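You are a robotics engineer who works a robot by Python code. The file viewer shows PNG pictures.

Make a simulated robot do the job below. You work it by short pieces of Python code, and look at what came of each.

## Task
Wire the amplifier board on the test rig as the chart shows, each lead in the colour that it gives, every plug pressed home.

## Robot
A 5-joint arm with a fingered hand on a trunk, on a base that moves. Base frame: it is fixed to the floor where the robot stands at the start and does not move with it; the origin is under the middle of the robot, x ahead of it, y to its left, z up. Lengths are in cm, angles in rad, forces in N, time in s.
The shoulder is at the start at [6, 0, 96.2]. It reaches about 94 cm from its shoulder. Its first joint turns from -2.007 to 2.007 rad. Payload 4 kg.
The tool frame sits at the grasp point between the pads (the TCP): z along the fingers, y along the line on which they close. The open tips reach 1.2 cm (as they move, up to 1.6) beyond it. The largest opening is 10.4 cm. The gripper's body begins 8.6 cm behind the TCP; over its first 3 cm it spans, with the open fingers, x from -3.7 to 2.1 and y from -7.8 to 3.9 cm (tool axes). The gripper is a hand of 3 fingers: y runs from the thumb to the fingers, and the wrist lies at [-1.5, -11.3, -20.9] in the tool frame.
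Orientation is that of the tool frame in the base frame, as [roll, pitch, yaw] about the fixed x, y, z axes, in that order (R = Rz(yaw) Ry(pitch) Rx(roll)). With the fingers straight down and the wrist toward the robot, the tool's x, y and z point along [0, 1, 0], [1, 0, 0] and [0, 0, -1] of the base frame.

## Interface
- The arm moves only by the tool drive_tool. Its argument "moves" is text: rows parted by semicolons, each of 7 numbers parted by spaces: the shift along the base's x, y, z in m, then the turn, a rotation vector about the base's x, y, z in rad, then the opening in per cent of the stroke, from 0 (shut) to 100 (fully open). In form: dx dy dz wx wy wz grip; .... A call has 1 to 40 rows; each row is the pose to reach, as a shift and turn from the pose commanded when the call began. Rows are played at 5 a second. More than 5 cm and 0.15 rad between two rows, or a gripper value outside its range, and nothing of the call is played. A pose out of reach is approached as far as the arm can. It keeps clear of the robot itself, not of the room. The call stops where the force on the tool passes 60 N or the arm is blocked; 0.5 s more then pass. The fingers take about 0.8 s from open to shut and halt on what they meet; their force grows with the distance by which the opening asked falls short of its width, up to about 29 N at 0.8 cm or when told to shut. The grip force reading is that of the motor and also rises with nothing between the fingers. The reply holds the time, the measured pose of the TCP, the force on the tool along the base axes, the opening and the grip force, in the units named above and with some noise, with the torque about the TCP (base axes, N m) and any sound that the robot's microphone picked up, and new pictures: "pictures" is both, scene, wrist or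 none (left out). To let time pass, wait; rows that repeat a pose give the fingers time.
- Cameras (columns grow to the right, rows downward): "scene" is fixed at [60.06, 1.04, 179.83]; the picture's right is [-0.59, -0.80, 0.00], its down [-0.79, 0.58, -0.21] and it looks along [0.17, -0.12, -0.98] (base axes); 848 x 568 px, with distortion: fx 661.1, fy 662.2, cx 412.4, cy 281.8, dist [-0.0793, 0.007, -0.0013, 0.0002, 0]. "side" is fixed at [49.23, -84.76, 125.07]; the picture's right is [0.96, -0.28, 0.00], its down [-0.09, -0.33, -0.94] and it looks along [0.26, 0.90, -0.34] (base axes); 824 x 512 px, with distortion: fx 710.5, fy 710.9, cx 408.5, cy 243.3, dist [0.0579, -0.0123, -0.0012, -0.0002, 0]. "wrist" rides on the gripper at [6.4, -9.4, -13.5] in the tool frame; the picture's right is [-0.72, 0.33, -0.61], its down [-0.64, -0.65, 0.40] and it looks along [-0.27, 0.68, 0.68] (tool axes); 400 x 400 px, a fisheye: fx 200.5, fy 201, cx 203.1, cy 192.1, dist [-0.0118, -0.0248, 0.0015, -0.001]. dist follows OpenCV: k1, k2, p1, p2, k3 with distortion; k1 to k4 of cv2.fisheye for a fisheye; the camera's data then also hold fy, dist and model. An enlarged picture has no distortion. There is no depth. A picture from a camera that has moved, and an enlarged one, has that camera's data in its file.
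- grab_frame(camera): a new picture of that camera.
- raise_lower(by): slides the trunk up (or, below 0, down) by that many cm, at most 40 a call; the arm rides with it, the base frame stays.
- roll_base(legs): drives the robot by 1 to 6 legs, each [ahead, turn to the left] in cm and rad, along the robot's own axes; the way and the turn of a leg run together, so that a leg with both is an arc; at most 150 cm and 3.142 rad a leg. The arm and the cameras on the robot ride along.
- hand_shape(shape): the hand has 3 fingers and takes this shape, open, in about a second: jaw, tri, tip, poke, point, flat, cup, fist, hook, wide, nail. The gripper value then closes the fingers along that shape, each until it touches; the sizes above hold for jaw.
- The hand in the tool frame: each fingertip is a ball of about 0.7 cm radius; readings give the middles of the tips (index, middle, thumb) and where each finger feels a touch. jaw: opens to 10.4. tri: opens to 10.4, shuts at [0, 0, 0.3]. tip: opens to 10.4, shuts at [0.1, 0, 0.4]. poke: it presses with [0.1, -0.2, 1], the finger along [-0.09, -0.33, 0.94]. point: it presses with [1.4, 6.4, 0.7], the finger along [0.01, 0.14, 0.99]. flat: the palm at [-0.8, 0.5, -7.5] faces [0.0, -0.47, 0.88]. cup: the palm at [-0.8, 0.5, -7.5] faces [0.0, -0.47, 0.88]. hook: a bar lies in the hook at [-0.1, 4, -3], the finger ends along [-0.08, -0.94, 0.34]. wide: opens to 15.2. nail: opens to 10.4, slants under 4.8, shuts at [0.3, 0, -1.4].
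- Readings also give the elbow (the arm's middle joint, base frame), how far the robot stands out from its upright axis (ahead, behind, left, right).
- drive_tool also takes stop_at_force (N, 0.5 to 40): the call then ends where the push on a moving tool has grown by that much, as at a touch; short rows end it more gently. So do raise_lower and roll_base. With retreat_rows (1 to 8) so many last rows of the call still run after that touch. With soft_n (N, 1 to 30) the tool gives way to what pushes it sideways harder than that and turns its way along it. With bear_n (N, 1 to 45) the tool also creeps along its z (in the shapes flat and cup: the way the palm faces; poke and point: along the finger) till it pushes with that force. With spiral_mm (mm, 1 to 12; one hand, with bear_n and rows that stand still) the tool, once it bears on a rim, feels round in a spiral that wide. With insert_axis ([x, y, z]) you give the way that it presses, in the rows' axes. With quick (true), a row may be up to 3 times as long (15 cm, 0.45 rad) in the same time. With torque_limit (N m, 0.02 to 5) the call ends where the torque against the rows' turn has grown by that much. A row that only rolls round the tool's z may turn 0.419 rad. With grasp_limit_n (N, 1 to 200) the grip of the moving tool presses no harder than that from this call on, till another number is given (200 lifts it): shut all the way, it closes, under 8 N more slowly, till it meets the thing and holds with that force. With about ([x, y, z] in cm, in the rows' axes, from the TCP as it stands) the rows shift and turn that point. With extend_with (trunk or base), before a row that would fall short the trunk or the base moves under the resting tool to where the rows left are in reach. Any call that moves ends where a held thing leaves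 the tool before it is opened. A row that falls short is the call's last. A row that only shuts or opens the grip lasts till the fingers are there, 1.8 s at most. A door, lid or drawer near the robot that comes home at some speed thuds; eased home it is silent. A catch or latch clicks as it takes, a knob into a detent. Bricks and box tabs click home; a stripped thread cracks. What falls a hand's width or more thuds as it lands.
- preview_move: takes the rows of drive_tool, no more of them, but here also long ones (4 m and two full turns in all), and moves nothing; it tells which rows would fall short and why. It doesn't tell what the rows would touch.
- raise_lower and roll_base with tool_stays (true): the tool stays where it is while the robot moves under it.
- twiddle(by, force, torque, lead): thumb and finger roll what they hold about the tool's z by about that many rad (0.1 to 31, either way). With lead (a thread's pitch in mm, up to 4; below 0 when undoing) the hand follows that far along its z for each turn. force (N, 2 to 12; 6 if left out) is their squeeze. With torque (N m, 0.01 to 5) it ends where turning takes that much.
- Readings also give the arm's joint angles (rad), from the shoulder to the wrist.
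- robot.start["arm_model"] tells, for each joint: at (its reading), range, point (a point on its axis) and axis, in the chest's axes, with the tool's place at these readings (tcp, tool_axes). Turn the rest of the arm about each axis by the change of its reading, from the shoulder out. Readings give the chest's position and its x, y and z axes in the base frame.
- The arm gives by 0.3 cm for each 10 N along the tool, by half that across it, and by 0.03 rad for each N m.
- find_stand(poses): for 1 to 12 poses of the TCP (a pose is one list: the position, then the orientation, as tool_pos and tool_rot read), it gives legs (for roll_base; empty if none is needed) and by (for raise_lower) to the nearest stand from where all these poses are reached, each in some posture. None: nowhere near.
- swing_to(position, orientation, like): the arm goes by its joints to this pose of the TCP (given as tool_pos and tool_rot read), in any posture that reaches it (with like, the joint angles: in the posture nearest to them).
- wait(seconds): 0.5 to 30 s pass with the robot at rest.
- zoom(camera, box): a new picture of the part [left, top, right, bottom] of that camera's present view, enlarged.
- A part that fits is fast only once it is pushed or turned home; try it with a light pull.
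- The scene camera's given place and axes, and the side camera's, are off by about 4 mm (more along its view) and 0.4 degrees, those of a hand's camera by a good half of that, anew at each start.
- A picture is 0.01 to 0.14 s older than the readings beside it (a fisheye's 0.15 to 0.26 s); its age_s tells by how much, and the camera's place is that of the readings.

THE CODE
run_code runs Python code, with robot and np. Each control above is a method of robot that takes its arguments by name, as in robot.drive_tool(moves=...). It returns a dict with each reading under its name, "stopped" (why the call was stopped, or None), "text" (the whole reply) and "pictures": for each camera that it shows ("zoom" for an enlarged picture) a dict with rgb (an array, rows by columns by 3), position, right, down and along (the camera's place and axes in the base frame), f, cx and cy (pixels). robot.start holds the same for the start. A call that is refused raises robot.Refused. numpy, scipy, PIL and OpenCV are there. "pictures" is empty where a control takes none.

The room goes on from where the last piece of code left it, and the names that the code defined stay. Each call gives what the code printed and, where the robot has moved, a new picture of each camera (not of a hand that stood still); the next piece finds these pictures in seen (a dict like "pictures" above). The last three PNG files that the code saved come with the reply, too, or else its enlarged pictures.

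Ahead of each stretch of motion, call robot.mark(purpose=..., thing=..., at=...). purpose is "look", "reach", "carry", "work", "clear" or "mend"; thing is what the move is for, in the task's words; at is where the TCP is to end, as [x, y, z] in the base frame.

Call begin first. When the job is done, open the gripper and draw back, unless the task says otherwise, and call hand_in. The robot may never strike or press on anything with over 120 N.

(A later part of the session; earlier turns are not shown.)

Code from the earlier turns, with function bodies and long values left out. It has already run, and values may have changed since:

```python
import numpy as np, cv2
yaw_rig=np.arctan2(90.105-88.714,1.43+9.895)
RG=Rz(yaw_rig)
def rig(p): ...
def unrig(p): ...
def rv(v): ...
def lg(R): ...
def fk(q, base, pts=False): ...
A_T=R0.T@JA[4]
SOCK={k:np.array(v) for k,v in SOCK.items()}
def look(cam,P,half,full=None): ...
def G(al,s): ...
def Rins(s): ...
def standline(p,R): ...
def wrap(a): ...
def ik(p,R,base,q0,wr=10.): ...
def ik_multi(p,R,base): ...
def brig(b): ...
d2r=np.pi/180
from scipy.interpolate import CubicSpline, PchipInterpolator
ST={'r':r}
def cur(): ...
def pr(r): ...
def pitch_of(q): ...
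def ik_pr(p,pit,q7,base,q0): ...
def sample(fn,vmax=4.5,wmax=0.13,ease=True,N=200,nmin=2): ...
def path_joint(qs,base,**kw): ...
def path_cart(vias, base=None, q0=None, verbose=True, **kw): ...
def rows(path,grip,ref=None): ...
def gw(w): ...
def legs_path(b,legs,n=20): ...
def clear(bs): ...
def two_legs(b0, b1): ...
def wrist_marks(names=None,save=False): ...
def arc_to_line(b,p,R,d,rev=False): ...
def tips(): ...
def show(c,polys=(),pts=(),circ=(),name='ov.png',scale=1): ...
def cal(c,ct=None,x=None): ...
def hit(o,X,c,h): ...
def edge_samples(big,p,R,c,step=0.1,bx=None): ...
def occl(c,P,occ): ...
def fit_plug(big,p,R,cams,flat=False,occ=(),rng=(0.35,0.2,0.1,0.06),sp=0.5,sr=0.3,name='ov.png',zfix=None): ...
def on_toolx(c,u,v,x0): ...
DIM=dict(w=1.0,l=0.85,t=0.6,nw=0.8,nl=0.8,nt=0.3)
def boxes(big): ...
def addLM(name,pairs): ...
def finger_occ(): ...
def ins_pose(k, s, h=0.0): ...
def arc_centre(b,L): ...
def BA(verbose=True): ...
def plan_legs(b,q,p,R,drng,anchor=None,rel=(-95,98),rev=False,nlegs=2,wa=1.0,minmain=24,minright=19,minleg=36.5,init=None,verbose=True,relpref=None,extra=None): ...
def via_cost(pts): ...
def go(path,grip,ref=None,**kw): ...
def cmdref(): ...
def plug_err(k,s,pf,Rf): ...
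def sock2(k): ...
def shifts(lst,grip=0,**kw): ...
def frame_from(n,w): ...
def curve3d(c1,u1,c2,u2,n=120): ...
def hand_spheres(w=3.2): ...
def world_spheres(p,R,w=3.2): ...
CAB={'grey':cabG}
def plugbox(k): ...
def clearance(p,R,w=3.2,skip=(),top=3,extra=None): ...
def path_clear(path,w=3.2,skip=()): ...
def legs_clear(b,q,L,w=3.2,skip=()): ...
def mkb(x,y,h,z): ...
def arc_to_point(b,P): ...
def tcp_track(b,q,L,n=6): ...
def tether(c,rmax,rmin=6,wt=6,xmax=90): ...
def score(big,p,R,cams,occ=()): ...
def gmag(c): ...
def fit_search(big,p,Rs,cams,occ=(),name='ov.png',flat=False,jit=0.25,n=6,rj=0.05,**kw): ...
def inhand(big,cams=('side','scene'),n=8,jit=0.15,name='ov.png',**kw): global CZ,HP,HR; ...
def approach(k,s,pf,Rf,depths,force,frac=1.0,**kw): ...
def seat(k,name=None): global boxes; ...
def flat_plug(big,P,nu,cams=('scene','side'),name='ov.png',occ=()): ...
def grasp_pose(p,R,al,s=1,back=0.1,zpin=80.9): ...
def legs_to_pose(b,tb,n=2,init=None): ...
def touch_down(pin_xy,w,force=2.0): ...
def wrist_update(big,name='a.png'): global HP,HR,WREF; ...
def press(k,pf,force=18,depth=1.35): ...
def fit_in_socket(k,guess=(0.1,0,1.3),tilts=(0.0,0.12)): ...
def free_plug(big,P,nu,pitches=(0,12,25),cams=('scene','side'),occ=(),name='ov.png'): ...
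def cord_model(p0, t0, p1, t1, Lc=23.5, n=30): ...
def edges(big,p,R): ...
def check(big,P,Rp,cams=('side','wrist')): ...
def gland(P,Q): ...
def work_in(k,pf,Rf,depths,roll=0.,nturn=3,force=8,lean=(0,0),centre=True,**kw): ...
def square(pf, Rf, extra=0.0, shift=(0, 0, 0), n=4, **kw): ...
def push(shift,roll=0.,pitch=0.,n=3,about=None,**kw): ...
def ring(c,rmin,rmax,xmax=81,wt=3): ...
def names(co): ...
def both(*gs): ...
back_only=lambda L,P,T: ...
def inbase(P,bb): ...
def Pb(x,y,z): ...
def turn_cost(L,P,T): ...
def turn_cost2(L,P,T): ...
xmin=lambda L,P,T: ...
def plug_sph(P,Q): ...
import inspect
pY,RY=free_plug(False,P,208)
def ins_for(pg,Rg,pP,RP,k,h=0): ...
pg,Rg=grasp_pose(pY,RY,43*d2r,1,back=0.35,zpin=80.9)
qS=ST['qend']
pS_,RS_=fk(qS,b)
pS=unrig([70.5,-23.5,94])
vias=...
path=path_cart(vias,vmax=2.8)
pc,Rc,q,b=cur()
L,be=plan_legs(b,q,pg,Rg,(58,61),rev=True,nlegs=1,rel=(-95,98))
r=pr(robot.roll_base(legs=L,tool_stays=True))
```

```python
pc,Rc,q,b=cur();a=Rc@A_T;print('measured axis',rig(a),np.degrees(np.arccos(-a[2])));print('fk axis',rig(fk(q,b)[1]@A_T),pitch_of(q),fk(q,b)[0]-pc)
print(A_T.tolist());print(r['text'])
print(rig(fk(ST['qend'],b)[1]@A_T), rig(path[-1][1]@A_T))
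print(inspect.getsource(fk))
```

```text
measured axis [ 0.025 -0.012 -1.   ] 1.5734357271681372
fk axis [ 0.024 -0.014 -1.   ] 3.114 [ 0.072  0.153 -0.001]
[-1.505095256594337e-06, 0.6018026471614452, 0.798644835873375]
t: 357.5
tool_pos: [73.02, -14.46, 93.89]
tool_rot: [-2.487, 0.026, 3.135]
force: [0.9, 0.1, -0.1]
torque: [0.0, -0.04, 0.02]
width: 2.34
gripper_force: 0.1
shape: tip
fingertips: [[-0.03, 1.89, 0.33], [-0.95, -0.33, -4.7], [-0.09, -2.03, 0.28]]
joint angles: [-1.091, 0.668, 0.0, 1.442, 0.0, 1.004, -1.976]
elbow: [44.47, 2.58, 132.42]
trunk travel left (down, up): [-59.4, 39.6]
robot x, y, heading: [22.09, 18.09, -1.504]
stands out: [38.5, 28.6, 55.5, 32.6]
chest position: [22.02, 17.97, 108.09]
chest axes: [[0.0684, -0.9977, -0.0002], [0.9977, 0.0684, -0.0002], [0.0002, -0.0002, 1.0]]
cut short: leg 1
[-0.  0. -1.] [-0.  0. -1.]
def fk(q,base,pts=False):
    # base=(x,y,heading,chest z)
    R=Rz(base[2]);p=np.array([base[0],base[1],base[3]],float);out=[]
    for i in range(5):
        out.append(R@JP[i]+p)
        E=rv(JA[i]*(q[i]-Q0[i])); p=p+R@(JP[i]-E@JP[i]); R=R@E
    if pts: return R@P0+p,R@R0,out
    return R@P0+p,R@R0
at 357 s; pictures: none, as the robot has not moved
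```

```python
pc,Rc,q,b=cur()
path=path_cart([(unrig([70.8,-27,91]),np.pi,-2.3)],vmax=2.5);print(len(path),ST['qend'])
r=go(path,gw(2.5))
pc,Rc,q,b=cur();a=Rc@A_T;print('measured axis',rig(a),np.degrees(np.arccos(-a[2])))
L,be=plan_legs(b,q,pg,Rg,(58,61),rev=True,nlegs=1,rel=(-95,98))
if np.degrees(np.arccos(-a[2]))<1.0:
    r=pr(robot.roll_base(legs=L,tool_stays=True))
print(brig(be))
```

```text
5 [-1.031  0.756  1.375  1.011 -2.3  ]
t 358.9 stopped None | tcp rig [ 70.861 -26.97   90.94 ] F [-0.3  0.8  0.2] tq [0.0, 0.0, -0.01] w 2.34 gf 0.0 | base [ 24.   15.2 -93.1 108.1] q [-1.033  0.756  1.377  1.007 -2.297]
    fingertips: [[-0.03, 1.89, 0.33], [-0.95, -0.33, -4.7], [-0.09, -2.03, 0.28]]
    joints allow a turn about the tool's z of: [0.0, 0.0]
measured axis [ 0.001 -0.002 -1.   ] 0.119844186646106
legs [[18.795, 0.73]] cost 14.4 end [ 29.7  -2.3 -51.3 108.1] lat 0.0 d 61.0 rel 26 {'main': 32.2, 'right': 69.2, 'legR': 82.2, 'legL': 56.2}
  tcp [[71.0, -27.0], [74.0, -25.0], [78.0, -22.0], [81.0, -20.0], [84.0, -17.0], [87.0, -13.0], [89.0, -10.0], [91.0, -6.0], [93.0, -2.0]]
t 365.5 stopped None | tcp rig [ 70.636 -27.244  90.95 ] F [-0.4  0.9 -0.3] tq [-0.01, -0.01, -0.03] w 2.34 gf 0.0 | base [ 29.5  -2.3 -51.7 108.2] q [-0.496  0.36   2.058  0.723 -2.105]
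    fingertips: [[-0.03, 1.89, 0.33], [-0.95, -0.33, -4.7], [-0.09, -2.03, 0.28]]
[ 29.7  -2.3 -51.3 108.1]
at 366 s; pictures: scene, wrist, side
```

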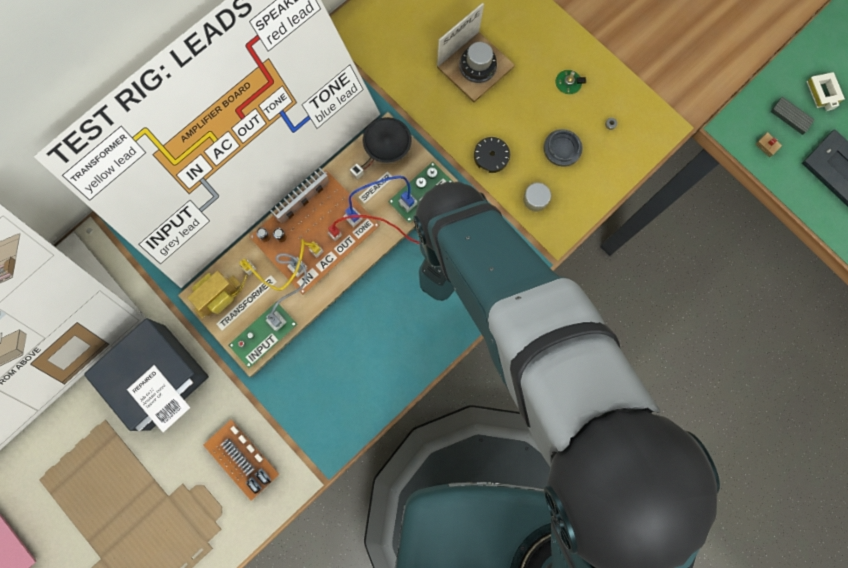

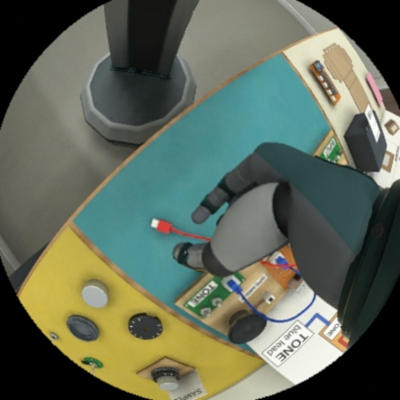

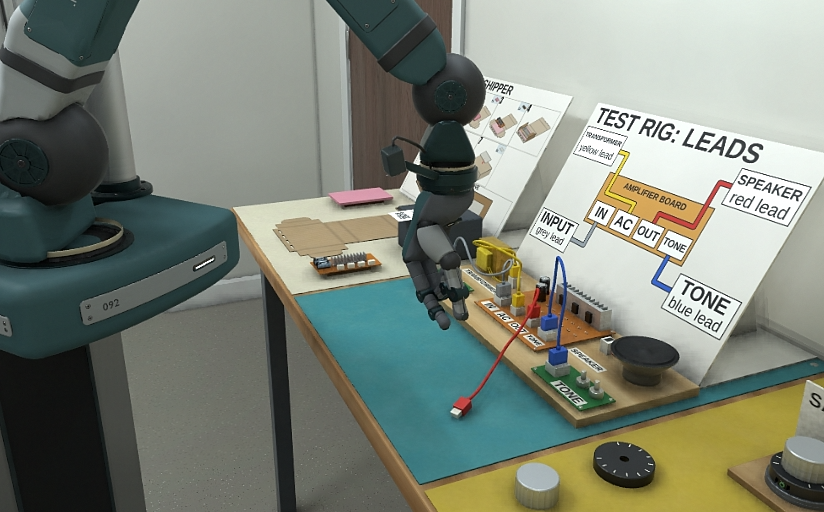

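```python
pc,Rc,q,b=cur()
pg,Rg=grasp_pose(pY,RY,43*d2r,1,back=0.35,zpin=80.9)
o=ik_multi(pg,Rg,b);print(o[0],o[1],np.degrees(rig(o[2])))
ph=pg+[0,0,2.5]
path=path_cart([(ph,Rg)],vmax=3.0);print(len(path),ST['qend'],path_clear(path,2.5))
print(clearance(pg,Rg,2.5,top=4))
r=go(path,gw(2.5))
pc,Rc,q,b=cur();print('rot err',np.degrees(rig(lg(Rc@Rg.T))).round(1))
check(False,pY,RY)
```

```text
[-0.457  1.147  1.163  1.682 -2.303] 8.199806801178283e-05 [-0.04   0.019  0.052]
via [ 71.648 -29.368  83.674] q [-0.457  1.095  1.186  1.71  -2.303] err 0.0 [-0.   0.   0.1]
9 [-0.457  1.095  1.186  1.71  -2.303] ((-0.1, 'cord blue', 38), 8)
[(-1.1, 'cord blue', 39), (0.0, 'table', 0), (3.7, 'pTONE2', 35), (5.1, 'pots', 36)]
t 367.8 stopped None | tcp rig [ 71.604 -29.368  83.71 ] F [-0.3 -0.2  0.6] tq [0.01, 0.02, 0.03] w 2.34 gf 0.0 | base [ 29.5  -2.3 -51.7 108.2] q [-0.459  1.086  1.197  1.705 -2.306]
    fingertips: [[-0.03, 1.89, 0.33], [-0.95, -0.33, -4.7], [-0.09, -2.03, 0.28]]
    joints allow a turn about the tool's z of: [0.0, 0.0]
rot err [-0.  -0.2  0.3]
index [ 1.921 -0.917  2.55 ] thumb [-1.999 -1.018  2.543] z 83.42 83.42
at 368 s; pictures: scene, wrist, side, chk.png
```

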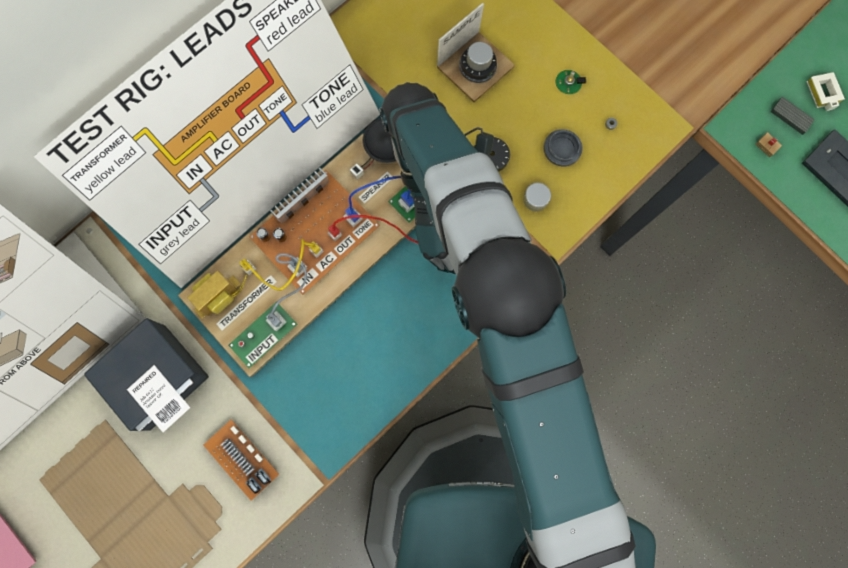

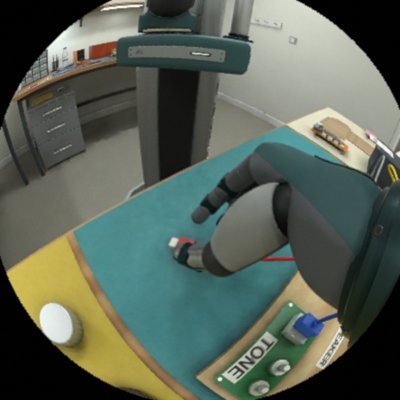

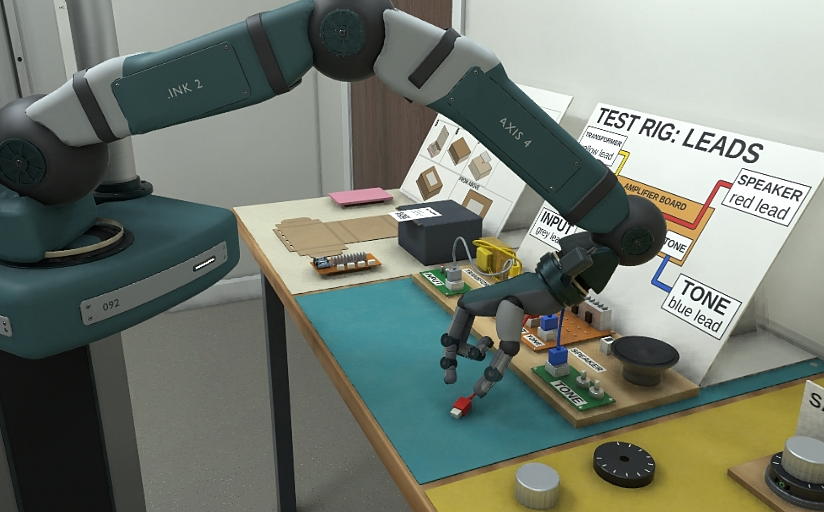

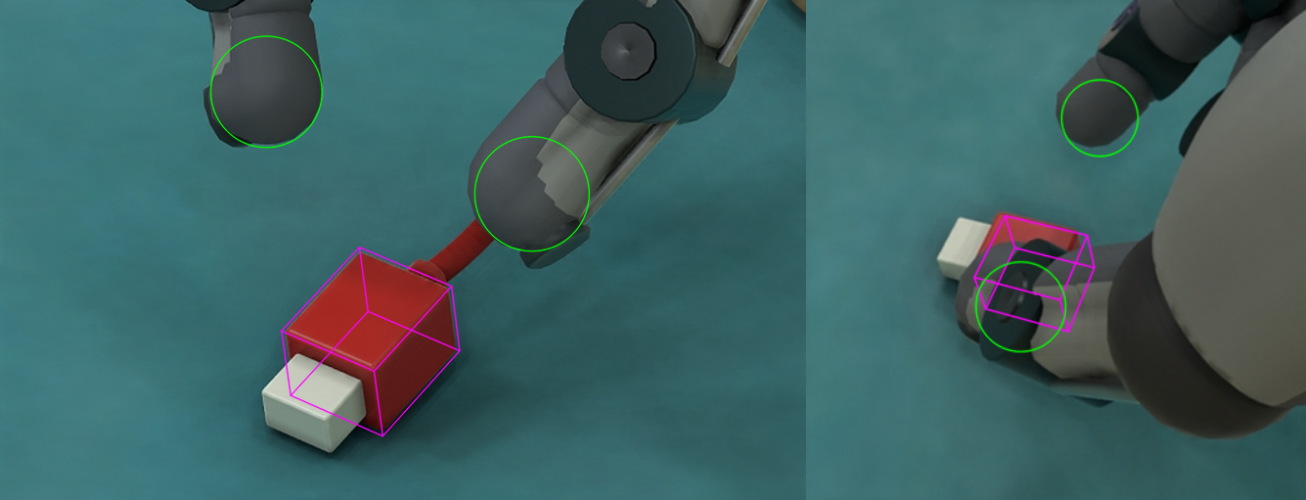

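```python
pin=pY-0.35*RY[:,1]
r=touch_down(pin,2.5)
check(False,pY,RY)
```

```text
t 370.4 stopped stopped in row 10: the force on the tool changed by as much as was asked; the commanded pose now lies on the row's line, as far along as the tool got | tcp rig [ 71.562 -29.383  81.35 ] F [-0.3  0.5  0.8] tq [-0.01, 0.0, 0.0] w 2.43 gf 0.0 | base [ 29.5  -2.3 -51.7 108.2] q [-0.459  1.136  1.178  1.672 -2.304]
    fingertips: [[-0.03, 1.89, 0.33], [-0.95, -0.33, -4.7], [-0.09, -2.03, 0.28]]
    touch: [-, -, [-0.45, -2.17, 1.18]]
    joints allow a turn about the tool's z of: [0.0, 0.0]
    stopped in row 10: the force on the tool changed by as much as was asked; the commanded pose now lies on the row's line, as far along as the tool got
index [ 1.916 -0.339  0.256] thumb [-2.003 -0.444  0.258] z 81.06 81.07
at 370 s; pictures: scene, wrist, side, chk.png
```

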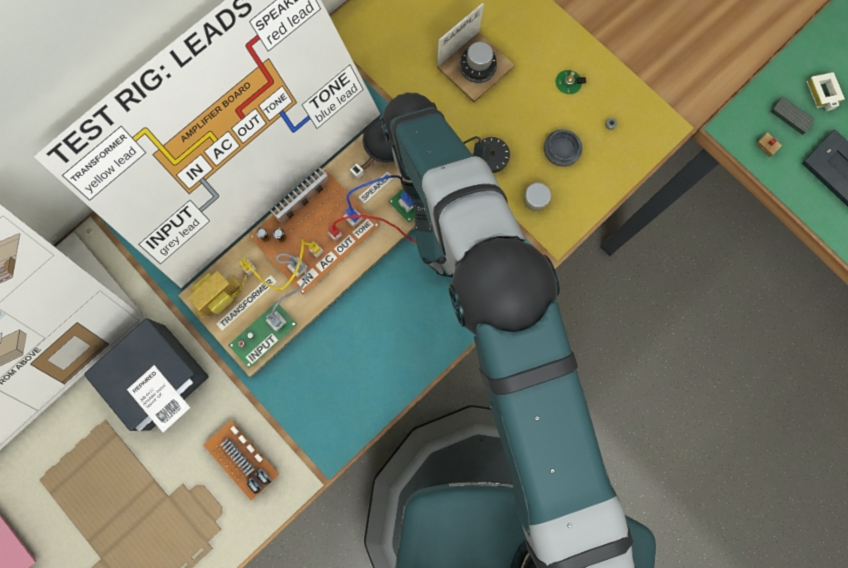

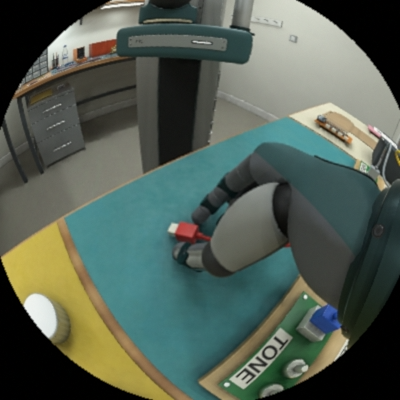

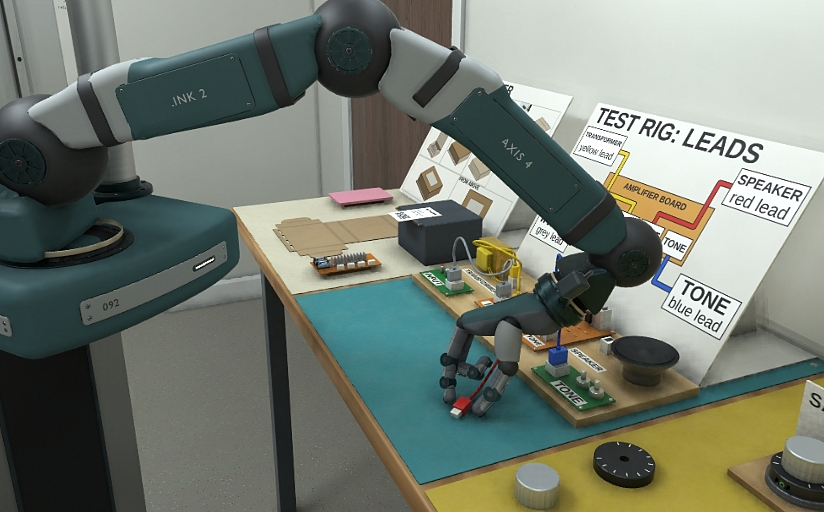

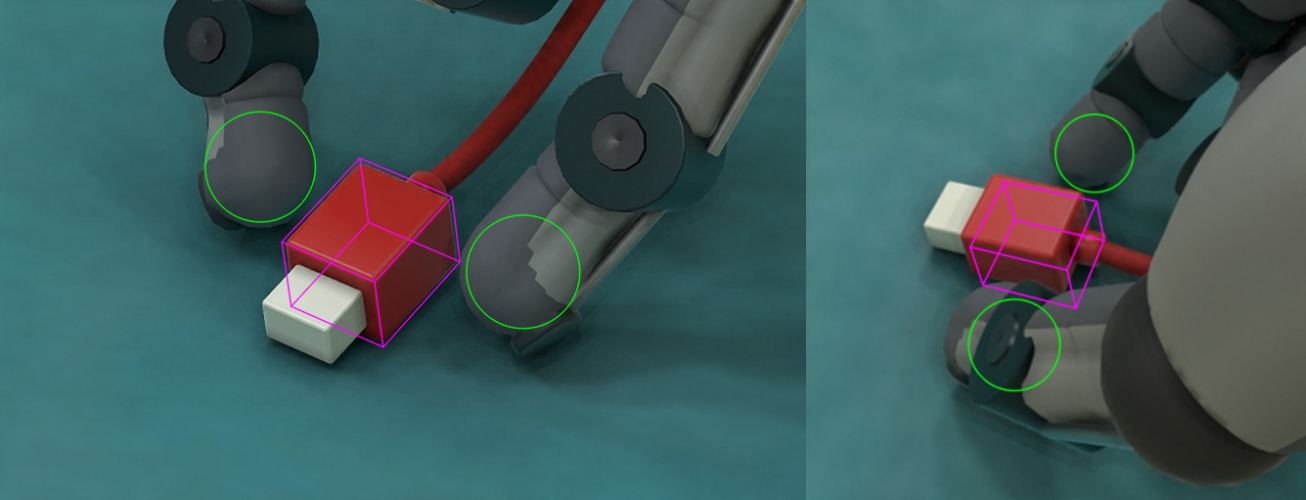

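```python
dn=rig(RY[:,1]).copy();dn[2]=0;dn/=np.linalg.norm(dn);d=dn*0.1+[0,0,0.05]
r=shifts([d]*4,grip=0,grasp_limit_n=9)
pc,Rc,q,b=cur();HP,HR=Rc.T@(pY-pc),Rc.T@RY
pf,Rf=inhand(False,cams=('side','wrist'),jit=0.1)
T=tips();print('index',Rf.T@(T[0]-pf),'thumb',Rf.T@(T[2]-pf),'alpha',np.degrees(np.arctan2(HR[0,1],HR[2,1])).round(1),'w in tool',HR[:,0])
```

```text
t 371.6 stopped None | tcp rig [ 71.574 -29.365  81.26 ] F [ 1.1 -0.2  0. ] tq [0.01, -0.06, -0.03] w 1.05 gf 3.8 | base [ 29.5  -2.3 -51.7 108.2] q [-0.457  1.134  1.18   1.672 -2.306]
    mean force: [0.7, -0.45, 0.97]
    fingertips: [[0.09, 0.97, 0.3], [-0.83, -0.29, -4.96], [0.01, -1.51, 0.3]]
    touch: [[0.15, 0.47, 0.4], -, [-0.02, -0.85, 0.4]]
    joints allow a turn about the tool's z of: [0.0, 0.0]
score 8.23 centre [ 71.113 -29.94   80.889] w [-0.472  0.881 -0.022] n [-0.856 -0.464 -0.226] u [-0.21  -0.088  0.974] nu -151.6 {'n': 190, 'inl': 0.9}
hp [ 0.358 -0.291  0.684] was [ 0.087 -0.036  0.702] rot (plug axes) [-0.   1.4  0.5]
index [ 1.257 -0.471  0.095] thumb [-1.222 -0.511 -0.017] alpha 43.2 w in tool [-0.011  1.     0.019]
at 372 s; pictures: scene, wrist, side, ov.png
```

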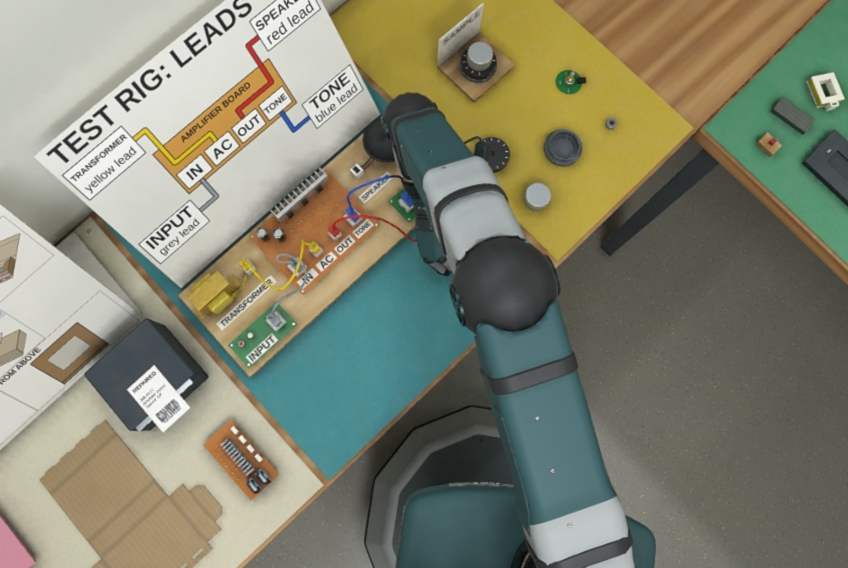

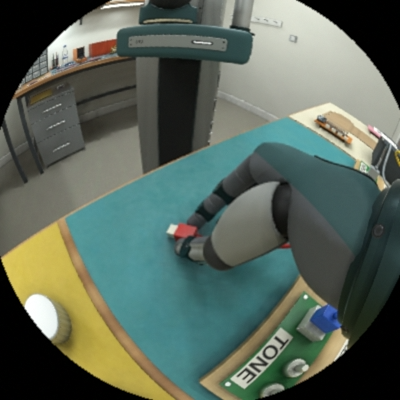

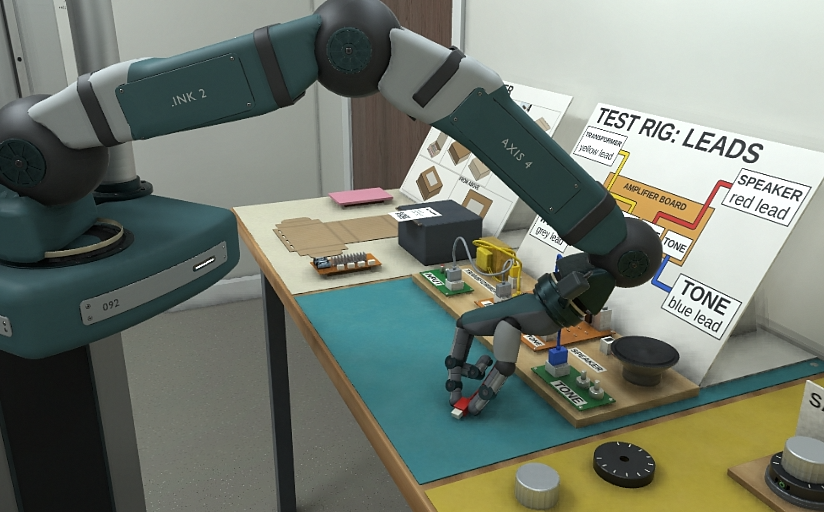

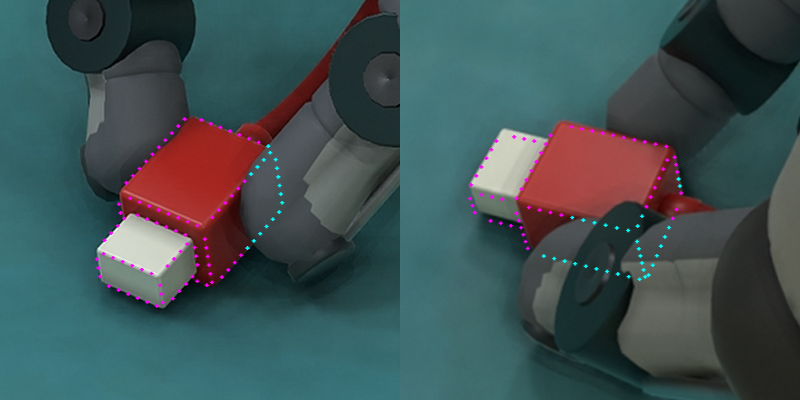

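```python
from scipy.optimize import minimize
print({k:round(float(np.linalg.norm(np.diff(v,axis=0),axis=1).sum()),1) for k,v in CAB.items()})
NS=30;LC=23.5;ls_=LC/NS
G0=SOCK['OUT']+[0,0,2*DIM['l']+0.45]
def rod_energy(x,A,B,C,rad,kc=3.0):
    X=np.vstack([A,x.reshape(-1,3),B]);E=np.diff(X,axis=0);l=np.linalg.norm(E,axis=1);g=np.zeros_like(X)
    ks=60.;e=0.5*ks*((l-ls_)**2).sum();f=(ks*(l-ls_)/l)[:,None]*E;g[1:]+=f;g[:-1]-=f
    K=X[2:]-2*X[1:-1]+X[:-2];kb=1/ls_**3;e+=0.5*kb*(K**2).sum();g[2:]+=kb*K;g[1:-1]-=2*kb*K;g[:-2]+=kb*K
    D=X[:,None]-C[None];d=np.linalg.norm(D,axis=-1);pen=np.maximum(0,rad+0.2-d);pen[-2:]=0
    e+=0.5*kc*(pen**2).sum();g-=kc*((pen/d)[...,None]*D).sum(1)
    zf=np.where((X@RG)[:,0]>80.5,82.3,80.2);pz=np.maximum(0,zf-X[:,2]);e+=0.5*kc*(pz**2).sum();g[:,2]-=kc*pz
    e+=2e-4*X[:,2].sum();g[:,2]+=2e-4
    return e,g[2:-2].ravel(),g
def rod_step(x,P,Q,blue=True):
    t=-(Q@HR[:,1]);gl=P+Q@HP+t*(DIM['l']+0.45)
    A=np.array([G0-[0,0,ls_],G0]);B=np.array([gl,gl-t*ls_]);C,rad=world_spheres(P,Q,0.9)
    if blue: C=np.vstack([C,CAB['blue']]);rad=np.r_[rad,np.full(len(CAB['blue']),0.45)]
    s=minimize(lambda x:rod_energy(x,A,B,C,rad)[:2],x.ravel(),jac=True,method='L-BFGS-B',options=dict(maxiter=1500,maxcor=30))
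    e,_,g=rod_energy(s.x,A,B,C,rad);X=np.vstack([A,s.x.reshape(-1,3),B])
    cen=P+Q@(HP-HR[:,1]*0.49);F=-(g[-1]+g[-2]);M=np.cross(X[-1]-cen,-g[-1])+np.cross(X[-2]-cen,-g[-2])
    return s.x.reshape(-1,3),X,e,np.linalg.norm(g[0]+g[1]),(Q@HR).T@M
def rod_init():
    pc,Rc,q,b=cur();t=-(Rc@HR[:,1]);gl=pc+Rc@HP+t*1.3
    sp=CubicSpline([0,.1,.25,.6,.9,1],[G0,G0+unrig([-0.3,-0.2,2]),G0+unrig([-3,-2.5,2.3]),(G0+gl)/2+unrig([-1.5,-1.5,0.3]),gl+2.2*t,gl])
    return rod_step(sp(np.linspace(0,1,NS+1)[1:-1]),pc,Rc)
x0,X0,e0,F0,M0=rod_init();print(e0,F0,M0);print((X0@RG)[::3].round(1))
c=cal(look('side',unrig([80,-23,85]),130));show(c,polys=list(zip(X0[1:-2],X0[2:-1])),name='ov.png')
pc,Rc,q,b=cur()
for al_h in (43,38,34):
    Rt=rv(unrig([(43.2-al_h)*d2r,0,0]))@Rins(1)@HR.T;pt=SOCK['SPK']+[0,0,DIM['l']]-Rins(1)@HR.T@HP
    W2,az2,el2=standline(pt,Rt);print(al_h,rig(W2).round(1),np.degrees(az2-yaw_rig).round(1),np.degrees(el2).round(1),clearance(pt,Rt,1.0,skip=('sSPK',),top=5))
    plan_legs(b,q,pt,Rt,(58,64),nlegs=1,rel=(-95,100),minmain=25)
```

```text
{'grey': 22.7, 'yellow': 24.0, 'blue': 23.4}
0.7980321646696342 0.03205871224353806 [-0.101  0.     0.026]
[[ 88.2 -17.1  84.3]
 [ 87.8 -17.5  86.6]
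 [ 86.4 -18.6  88. ]
 [ 84.6 -20.1  88.4]
 [ 82.9 -21.6  88. ]
 [ 81.2 -23.   87.2]
 [ 79.6 -24.3  86. ]
 [ 78.  -25.5  84.8]
 [ 76.4 -26.7  83.5]
 [ 74.7 -27.8  82.3]
 [ 72.9 -29.   81.4]]
43 [ 82.  -13.3 100.8] -40.8 35.5 [(-0.4, 'cord blue', 29), (1.4, 'sink', 6), (1.6, 'cord yellow', 47), (1.9, 'spk', 20), (2.3, 'wood', 20)]
legs [[-41.219, -1.636]] cost 1211.0 end [  35.    34.1 -145.5  108.2] lat 0.64 d 68.0 rel 105 {'main': 26.9, 'right': 69.2, 'legR': 82.3, 'legL': 36.5}
  tcp [[72.0, -29.0], [62.0, -33.0], [53.0, -35.0], [43.0, -34.0], [33.0, -32.0], [24.0, -28.0], [17.0, -22.0], [10.0, -15.0], [5.0, -6.0]]
38 [ 82.  -14.7 101.9] -37.8 38.6 [(-0.2, 'cord blue', 29), (1.7, 'sink', 5), (1.9, 'cord yellow', 50), (1.9, 'spk', 20), (2.3, 'wood', 20)]
legs [[-35.999, -1.56]] cost 799.9 end [  33.1   30.  -141.1  108.2] lat 0.52 d 67.4 rel 103 {'main': 28.8, 'right': 69.2, 'legR': 82.3, 'legL': 40.1}
  tcp [[72.0, -29.0], [63.0, -33.0], [54.0, -35.0], [45.0, -36.0], [36.0, -34.0], [27.0, -31.0], [19.0, -26.0], [12.0, -20.0], [7.0, -12.0]]
34 [ 82.  -16.  102.6] -35.1 41.0 [(-0.1, 'cord blue', 29), (1.8, 'cord yellow', 50), (1.9, 'sink', 5), (2.0, 'spk', 20), (2.3, 'wood', 20)]
legs [[-31.347, -1.492]] cost 455.9 end [  31.7   26.1 -137.2  108.2] lat 0.39 d 66.6 rel 102 {'main': 30.2, 'right': 69.2, 'legR': 82.3, 'legL': 43.4}
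  tcp [[72.0, -29.0], [64.0, -33.0], [55.0, -36.0], [46.0, -37.0], [38.0, -36.0], [29.0, -34.0], [21.0, -30.0], [14.0, -24.0], [8.0, -18.0]]
at 372 s; pictures: ov.png
```

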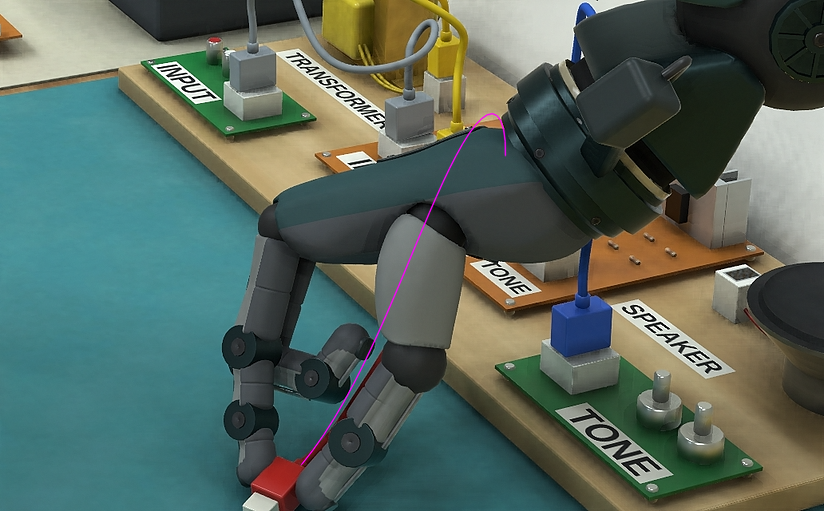

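```python
pc,Rc,q,b=cur()
al_h=37
Rt=rv(unrig([(43.2-al_h)*d2r,0,0]))@Rins(1)@HR.T;pt=SOCK['SPK']+[0,0,DIM['l']]-Rins(1)@HR.T@HP
L2,b2=plan_legs(b,q,pt,Rt,(60,64),nlegs=2,rel=(-95,88),minmain=26,extra=lambda L,P,T:list(3*np.maximum(0,L[:,0])),init=[[-8,-1.0],[-25,-0.1]],verbose=True)
qI=ik_multi(pt,Rt,b2)[0];print('q ins',qI,pitch_of(qI))
def sim(path,x,verbose=3):
    out=[]
    for i,(P,Q) in enumerate(path):
        x,X,e,F,M=rod_step(x,P,Q);out.append((X,e,F,M))
        if verbose and (i%verbose==0 or i==len(path)-1):
            n=rig(Q@HR[:,1]);db=np.linalg.norm(X[:,None]-CAB['blue'][None],axis=-1).min()
            print(i,rig(P).round(1),'nose az',round(np.degrees(np.arctan2(n[1],n[0]))),'down',round(np.degrees(np.arcsin(-n[2]))),'E',round(e,2),'F',round(F,3),'M',M.round(2),'blue',round(db,1),clearance(P,Q,1.0,top=2,extra=plug_sph(P,Q)))
    return x,out
pV=unrig([78,-21,92])
for q7v in (-1.9,):
    pA=path_cart([(pc+[0,0,1.5],pitch_of(q),q[4]),(unrig([73,-26,87.5]),pitch_of(q)-0.3,q[4]+0.1),(pV,np.pi,q7v)],vmax=0.8,wmax=0.04,ease=False);qV=ST['qend']
    xA,oA=sim(pA,x0,5)
    pv,Rv=pA[-1];qq=qV
    for x in legs_path(b,L2,3):
        o=ik(pv,Rv,np.r_[x,b[3]],qq);qq=o[0];print(brig(np.r_[x,b[3]]),o[0],round(o[1],3))
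    qV2=qq
```

```text
legs [[-6.976, -0.722], [-25.778, -0.369]] cost 26.1 end [  33.5   29.1 -114.3  108.2] lat 0.0 d 64.0 rel 77 {'main': 28.4, 'right': 69.2, 'legR': 82.3, 'legL': 40.3}
  tcp [[72.0, -29.0], [65.0, -35.0], [58.0, -39.0], [50.0, -42.0], [41.0, -44.0], [37.0, -38.0], [34.0, -33.0], [31.0, -27.0], [29.0, -21.0]]
q ins [-1.345  1.148  1.014  0.094 -0.89 ] 2.2553345648677907
0 [ 71.6 -29.4  82.1] nose az -152 down 13 E 0.78 F 0.027 M [-0.1   0.    0.02] blue 3.0 [(-0.8, 'cord blue', 39), (0.8, 'table', 56)]
5 [ 72.1 -27.9  85.5] nose az -149 down 16 E 0.74 F 0.021 M [-0.1   0.   -0.01] blue 3.2 [(1.3, 'cord blue', 38), (4.1, 'table', 56)]
10 [ 73.1 -25.8  87.7] nose az -146 down 21 E 0.75 F 0.03 M [-0.11 -0.   -0.03] blue 3.7 [(4.8, 'cord blue', 37), (6.2, 'table', 0)]
15 [ 74.6 -23.9  89.6] nose az -144 down 25 E 0.79 F 0.035 M [-0.11  0.   -0.05] blue 3.9 [(7.5, 'cord blue', 28), (7.9, 'table', 0)]
20 [ 76.4 -22.3  91.1] nose az -142 down 30 E 0.83 F 0.039 M [-0.1   0.   -0.07] blue 3.9 [(7.8, 'cord blue', 24), (9.0, 'cord yellow', 30)]
24 [ 78. -21.  92.] nose az -141 down 35 E 0.87 F 0.04 M [-0.08  0.   -0.07] blue 3.9 [(7.4, 'cord blue', 22), (7.5, 'cord yellow', 19)]
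[ 29.5  -2.3 -51.7 108.2] [-0.682  0.463  1.855  0.824 -1.9  ] 0.0
[ 28.3  -0.3 -65.5 108.2] [-0.909  0.526  1.749  0.866 -1.913] 0.0
[ 27.6   1.9 -79.3 108.2] [-1.126  0.586  1.646  0.909 -1.937] 0.0
[ 27.4   4.2 -93.1 108.2] [-1.334  0.641  1.551  0.949 -1.969] 0.0
[  28.4   12.8 -100.2  108.2] [-1.311  0.718  1.416  1.008 -2.116] 0.0
[  30.5   21.1 -107.2  108.2] [-1.296  0.807  1.256  1.079 -2.254] 0.0
[  33.5   29.1 -114.3  108.2] [-1.288  0.911  1.063  1.167 -2.385] 0.0
at 372 s; pictures: none, as the robot has not moved
```

```python
pitI,q7I=pitch_of(qI),qI[4]
hov=pt+[0,0,1.6]
def stageC(v,verbose=4):
    pC=path_cart(v,base=b2,q0=qV2,vmax=0.6,wmax=0.03,ease=False);print('q range',ST['Qs'].min(0),ST['Qs'].max(0))
    x,o=sim(pC,xA,verbose);print('max F',max(a[2] for a in o),'max E',max(a[1] for a in o));return pC,x,o
v1=[(unrig([82.5,-20,97]),2.85,-2.1),(unrig([88,-20.5,97.5]),2.6,-1.8),(unrig([92.5,-23.5,94]),2.42,-1.45),(unrig([93.6,-25.6,89.5]),2.3,-1.05),(hov,pitI,q7I),(pt,pitI,q7I)]
pC,xC,oC=stageC(v1)
print((oC[-1][0]@RG)[::2].round(1))
```

```text
q range [-1.393  0.76   1.014  0.094 -2.385] [-1.288  1.148  1.233  1.167 -0.89 ]
0 [ 78.2 -20.9  92.5] nose az -141 down 36 E 0.87 F 0.04 M [-0.07 -0.   -0.07] blue 3.9 [(7.2, 'cord blue', 21), (7.4, 'cord yellow', 19)]
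4 [ 79.4 -20.4  94.5] nose az -141 down 37 E 0.87 F 0.038 M [-0.03 -0.   -0.05] blue 3.9 [(6.5, 'cord blue', 20), (6.6, 'cord yellow', 17)]
8 [ 80.9 -20.1  96.2] nose az -141 down 39 E 0.88 F 0.036 M [ 0.    0.   -0.01] blue 3.9 [(5.8, 'cord yellow', 16), (5.9, 'cord blue', 20)]
12 [ 82.4 -20.   97. ] nose az -141 down 41 E 0.9 F 0.035 M [ 0.02 -0.    0.02] blue 3.9 [(5.1, 'cord blue', 0), (5.2, 'cord yellow', 16)]
16 [ 84.1 -20.1  97.2] nose az -142 down 44 E 0.93 F 0.035 M [ 0.01 -0.    0.04] blue 3.9 [(3.9, 'cord blue', 0), (4.5, 'cord yellow', 6)]
20 [ 86.  -20.3  97.4] nose az -142 down 48 E 0.96 F 0.034 M [-0.01 -0.    0.07] blue 3.9 [(2.7, 'cord blue', 56), (4.4, 'cord yellow', 6)]
24 [ 87.8 -20.5  97.5] nose az -142 down 51 E 0.98 F 0.032 M [-0.05 -0.    0.1 ] blue 3.9 [(2.1, 'cord blue', 56), (5.1, 'cord yellow', 7)]
28 [ 89.5 -21.   97.1] nose az -144 down 56 E 1.0 F 0.03 M [-0.04 -0.    0.13] blue 3.9 [(1.9, 'cord blue', 53), (6.2, 'cord yellow', 7)]
32 [ 91.1 -22.1  95.9] nose az -146 down 60 E 1.03 F 0.035 M [-0.02 -0.    0.16] blue 3.9 [(2.1, 'cord blue', 53), (7.1, 'cord yellow', 9)]
36 [ 92.2 -23.1  94.6] nose az -149 down 65 E 1.05 F 0.04 M [-0.   -0.    0.22] blue 3.9 [(3.0, 'cord blue', 22), (7.9, 'cord yellow', 9)]
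40 [ 92.8 -23.9  93.4] nose az -153 down 69 E 1.08 F 0.05 M [0.01 0.   0.26] blue 3.9 [(2.7, 'cord blue', 24), (6.9, 'sink', 56)]
44 [ 93.1 -24.5  92.3] nose az -159 down 74 E 1.12 F 0.062 M [ 0.02 -0.    0.29] blue 3.9 [(2.3, 'cord blue', 25), (5.9, 'sink', 56)]
48 [ 93.4 -25.   91.1] nose az -170 down 78 E 1.15 F 0.065 M [ 0.04 -0.    0.33] blue 3.9 [(1.7, 'cord blue', 26), (5.0, 'sink', 56)]
52 [ 93.6 -25.5  89.7] nose az 170 down 83 E 1.18 F 0.055 M [0.07 0.   0.36] blue 3.9 [(1.1, 'cord blue', 26), (4.0, 'spk', 53)]
56 [ 93.7 -26.   88. ] nose az 123 down 85 E 1.21 F 0.052 M [0.08 0.   0.37] blue 3.9 [(0.5, 'cord blue', 28), (2.5, 'cord yellow', 50)]
60 [ 93.8 -26.2  85.7] nose az 90 down 84 E 1.21 F 0.105 M [ 0.02 -0.    0.38] blue 3.9 [(-0.1, 'cord blue', 29), (0.2, 'sSPK', 56)]
62 [ 93.8 -26.2  84.6] nose az 90 down 84 E 1.2 F 0.074 M [ 0.04 -0.    0.31] blue 3.9 [(-0.6, 'sSPK', 53), (-0.2, 'cord blue', 29)]
max F 0.10496159984396068 max E 1.2169204603856216
[[ 88.2 -17.1  84.3]
 [ 88.4 -17.1  85.9]
 [ 89.4 -17.2  87.1]
 [ 90.7 -17.4  87.9]
 [ 92.1 -17.7  88.5]
 [ 93.6 -18.1  88.8]
 [ 95.1 -18.6  89. ]
 [ 96.4 -19.4  89.2]
 [ 97.6 -20.4  89.3]
 [ 98.2 -21.8  89.5]
 [ 98.2 -23.4  89.7]
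 [ 97.7 -24.8  89.6]
 [ 96.6 -25.9  89.2]
 [ 95.4 -26.5  88.4]
 [ 94.4 -26.6  87.2]
 [ 93.6 -26.5  85.8]
 [ 93.5 -26.4  84.3]]
at 372 s; pictures: none, as the robot has not moved
```

```python
pc,Rc,q,b=cur()
robot.mark(purpose="carry",thing="red lead's free plug to socket SPEAKER",at=[float(v) for v in pt])
path=path_cart([(pc+[0,0,1.5],pitch_of(q),q[4]),(unrig([73,-26,87.5]),pitch_of(q)-0.3,q[4]+0.1),(pV,np.pi,-1.9)],vmax=2.2,wmax=0.11)
path=[(pc+[0,0,0.12],Rc)]*3+path
r=go(path,0,grasp_limit_n=9)
pc,Rc,q,b=cur();a=Rc@A_T;print('tilt',np.degrees(np.arccos(-a[2])))
pf,Rf=inhand(False,cams=('side','wrist'),jit=0.1)
T=tips();print('index',Rf.T@(T[0]-pf),'thumb',Rf.T@(T[2]-pf),'alpha',np.degrees(np.arctan2(HR[0,1],HR[2,1])).round(1),'w in tool',HR[:,0])
```

```text
t 375.0 stopped None | tcp rig [ 77.897 -21.033  92.15 ] F [-0.5  0.5 -0.3] tq [0.0, 0.0, 0.0] w 0.83 gf 4.0 | base [ 29.5  -2.3 -51.7 108.2] q [-0.681  0.457  1.855  0.833 -1.901]
    fingertips: [[0.09, 0.97, 0.3], [-0.71, -0.22, -5.5], [0.11, -1.43, 0.29]]
    touch: [[0.07, 0.51, 0.39], -, [-0.03, -0.9, 0.25]]
    joints allow a turn about the tool's z of: [0.0, 0.0]
tilt 0.28654615518480464
score 7.48 centre [ 77.767 -21.668  91.466] w [-0.122  0.778 -0.617] n [-0.669 -0.523 -0.528] u [-0.733  0.348  0.584] nu -142.0 {'n': 156, 'inl': 0.96}
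hp [ 0.192 -0.081  0.918] was [ 0.358 -0.291  0.684] rot (plug axes) [ 2.7 -1.9  1.9]
index [ 1.034 -0.545  0.362] thumb [-1.363 -0.442  0.409] alpha 45.9 w in tool [0.036 0.999 0.02 ]
at 375 s; pictures: scene, wrist, side, ov.png
```

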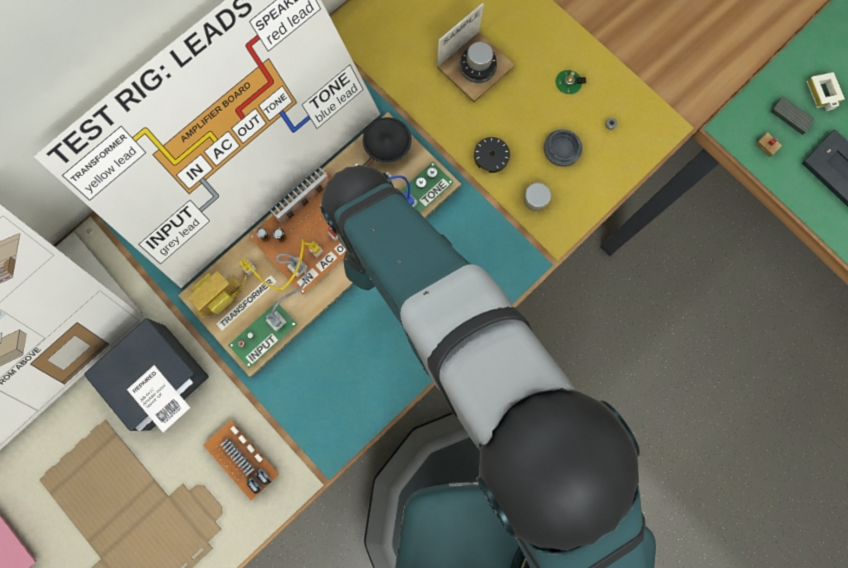

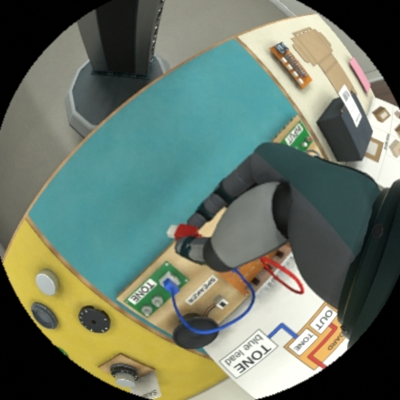

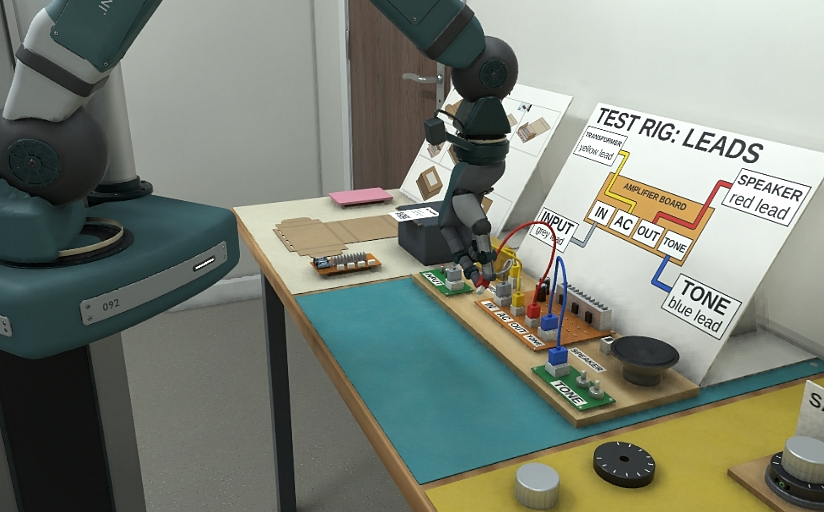

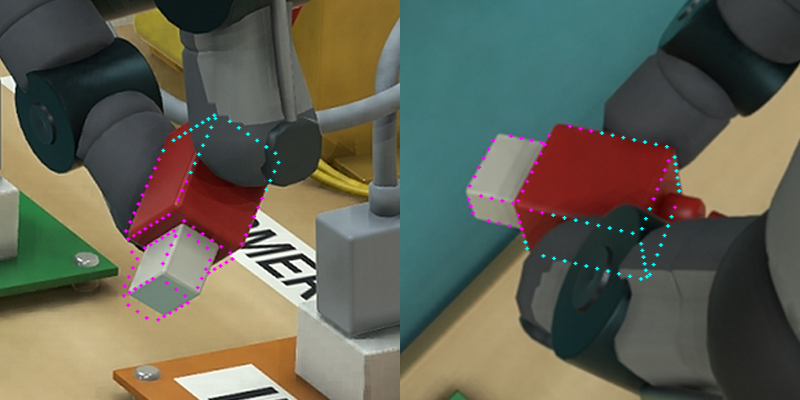

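```python
pc,Rc,q,b=cur()
al_=np.degrees(np.arctan2(HR[0,1],HR[2,1]));al_h=38
Rt=RG@np.c_[[0,np.cos(al_h*d2r),-np.sin(al_h*d2r)],[1,0,0],[0,-np.sin(al_h*d2r),-np.cos(al_h*d2r)]]
print(np.linalg.det(Rt),np.degrees(rig(lg(Rt@HR@Rins(1).T))).round(1))
pt=SOCK['SPK']+[0,0,DIM['l']]-Rins(1)@HR.T@HP
L2,b2=plan_legs(b,q,pt,Rt,(60,64),nlegs=2,rel=(-95,88),minmain=26,extra=lambda L,P,T:list(3*np.maximum(0,L[:,0])),init=[[-8,-0.7],[-25,-0.4]])
qq=q
for x in legs_path(b,L2,2):
    o=ik(pc,Rc,np.r_[x,b[3]],qq);qq=o[0];print(brig(np.r_[x,b[3]]),o[0],round(o[1],3),np.degrees(np.linalg.norm(o[2])).round(2))
r=pr(robot.roll_base(legs=L2,tool_stays=True));print(brig(b2))
```

```text
1.0 [7.9 2.2 0.8]
legs [[-7.978, -0.766], [-27.81, -0.406]] cost 28.1 end [  35.5   31.6 -118.9  108.2] lat 0.0 d 64.0 rel 80 {'main': 26.4, 'right': 69.2, 'legR': 82.3, 'legL': 37.2}
  tcp [[78.0, -21.0], [72.0, -28.0], [66.0, -34.0], [58.0, -39.0], [49.0, -42.0], [45.0, -37.0], [42.0, -32.0], [39.0, -26.0], [37.0, -20.0]]
[ 29.5  -2.3 -51.7 108.2] [-0.68   0.461  1.853  0.832 -1.899] 0.0 0.08
[ 27.7   1.3 -73.7 108.2] [-1.033  0.565  1.678  0.903 -1.929] 0.0 0.09
[ 27.3   5.2 -95.7 108.2] [-1.362  0.657  1.518  0.97  -1.983] 0.0 0.11
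[  30.1   18.8 -107.3  108.2] [-1.332  0.778  1.302  1.065 -2.216] 0.0 0.16
[  35.5   31.6 -118.9  108.2] [-1.32   0.934  1.017  1.194 -2.431] 0.0 0.21
t 387.9 stopped None | tcp rig [ 78.286 -20.738  92.03 ] F [ 1.3 -0.4  0.5] tq [-0.01, 0.01, -0.03] w 0.83 gf 4.2 | base [  35.3   31.4 -118.3  108. ] q [-1.318  0.932  1.021  1.194 -2.435]
    fingertips: [[0.09, 0.97, 0.3], [-0.71, -0.22, -5.5], [0.11, -1.43, 0.29]]
    touch: [[0.12, 0.54, 0.42], -, [0.01, -0.96, 0.4]]
[  35.5   31.6 -118.9  108.2]
at 388 s; pictures: scene, wrist, side
```

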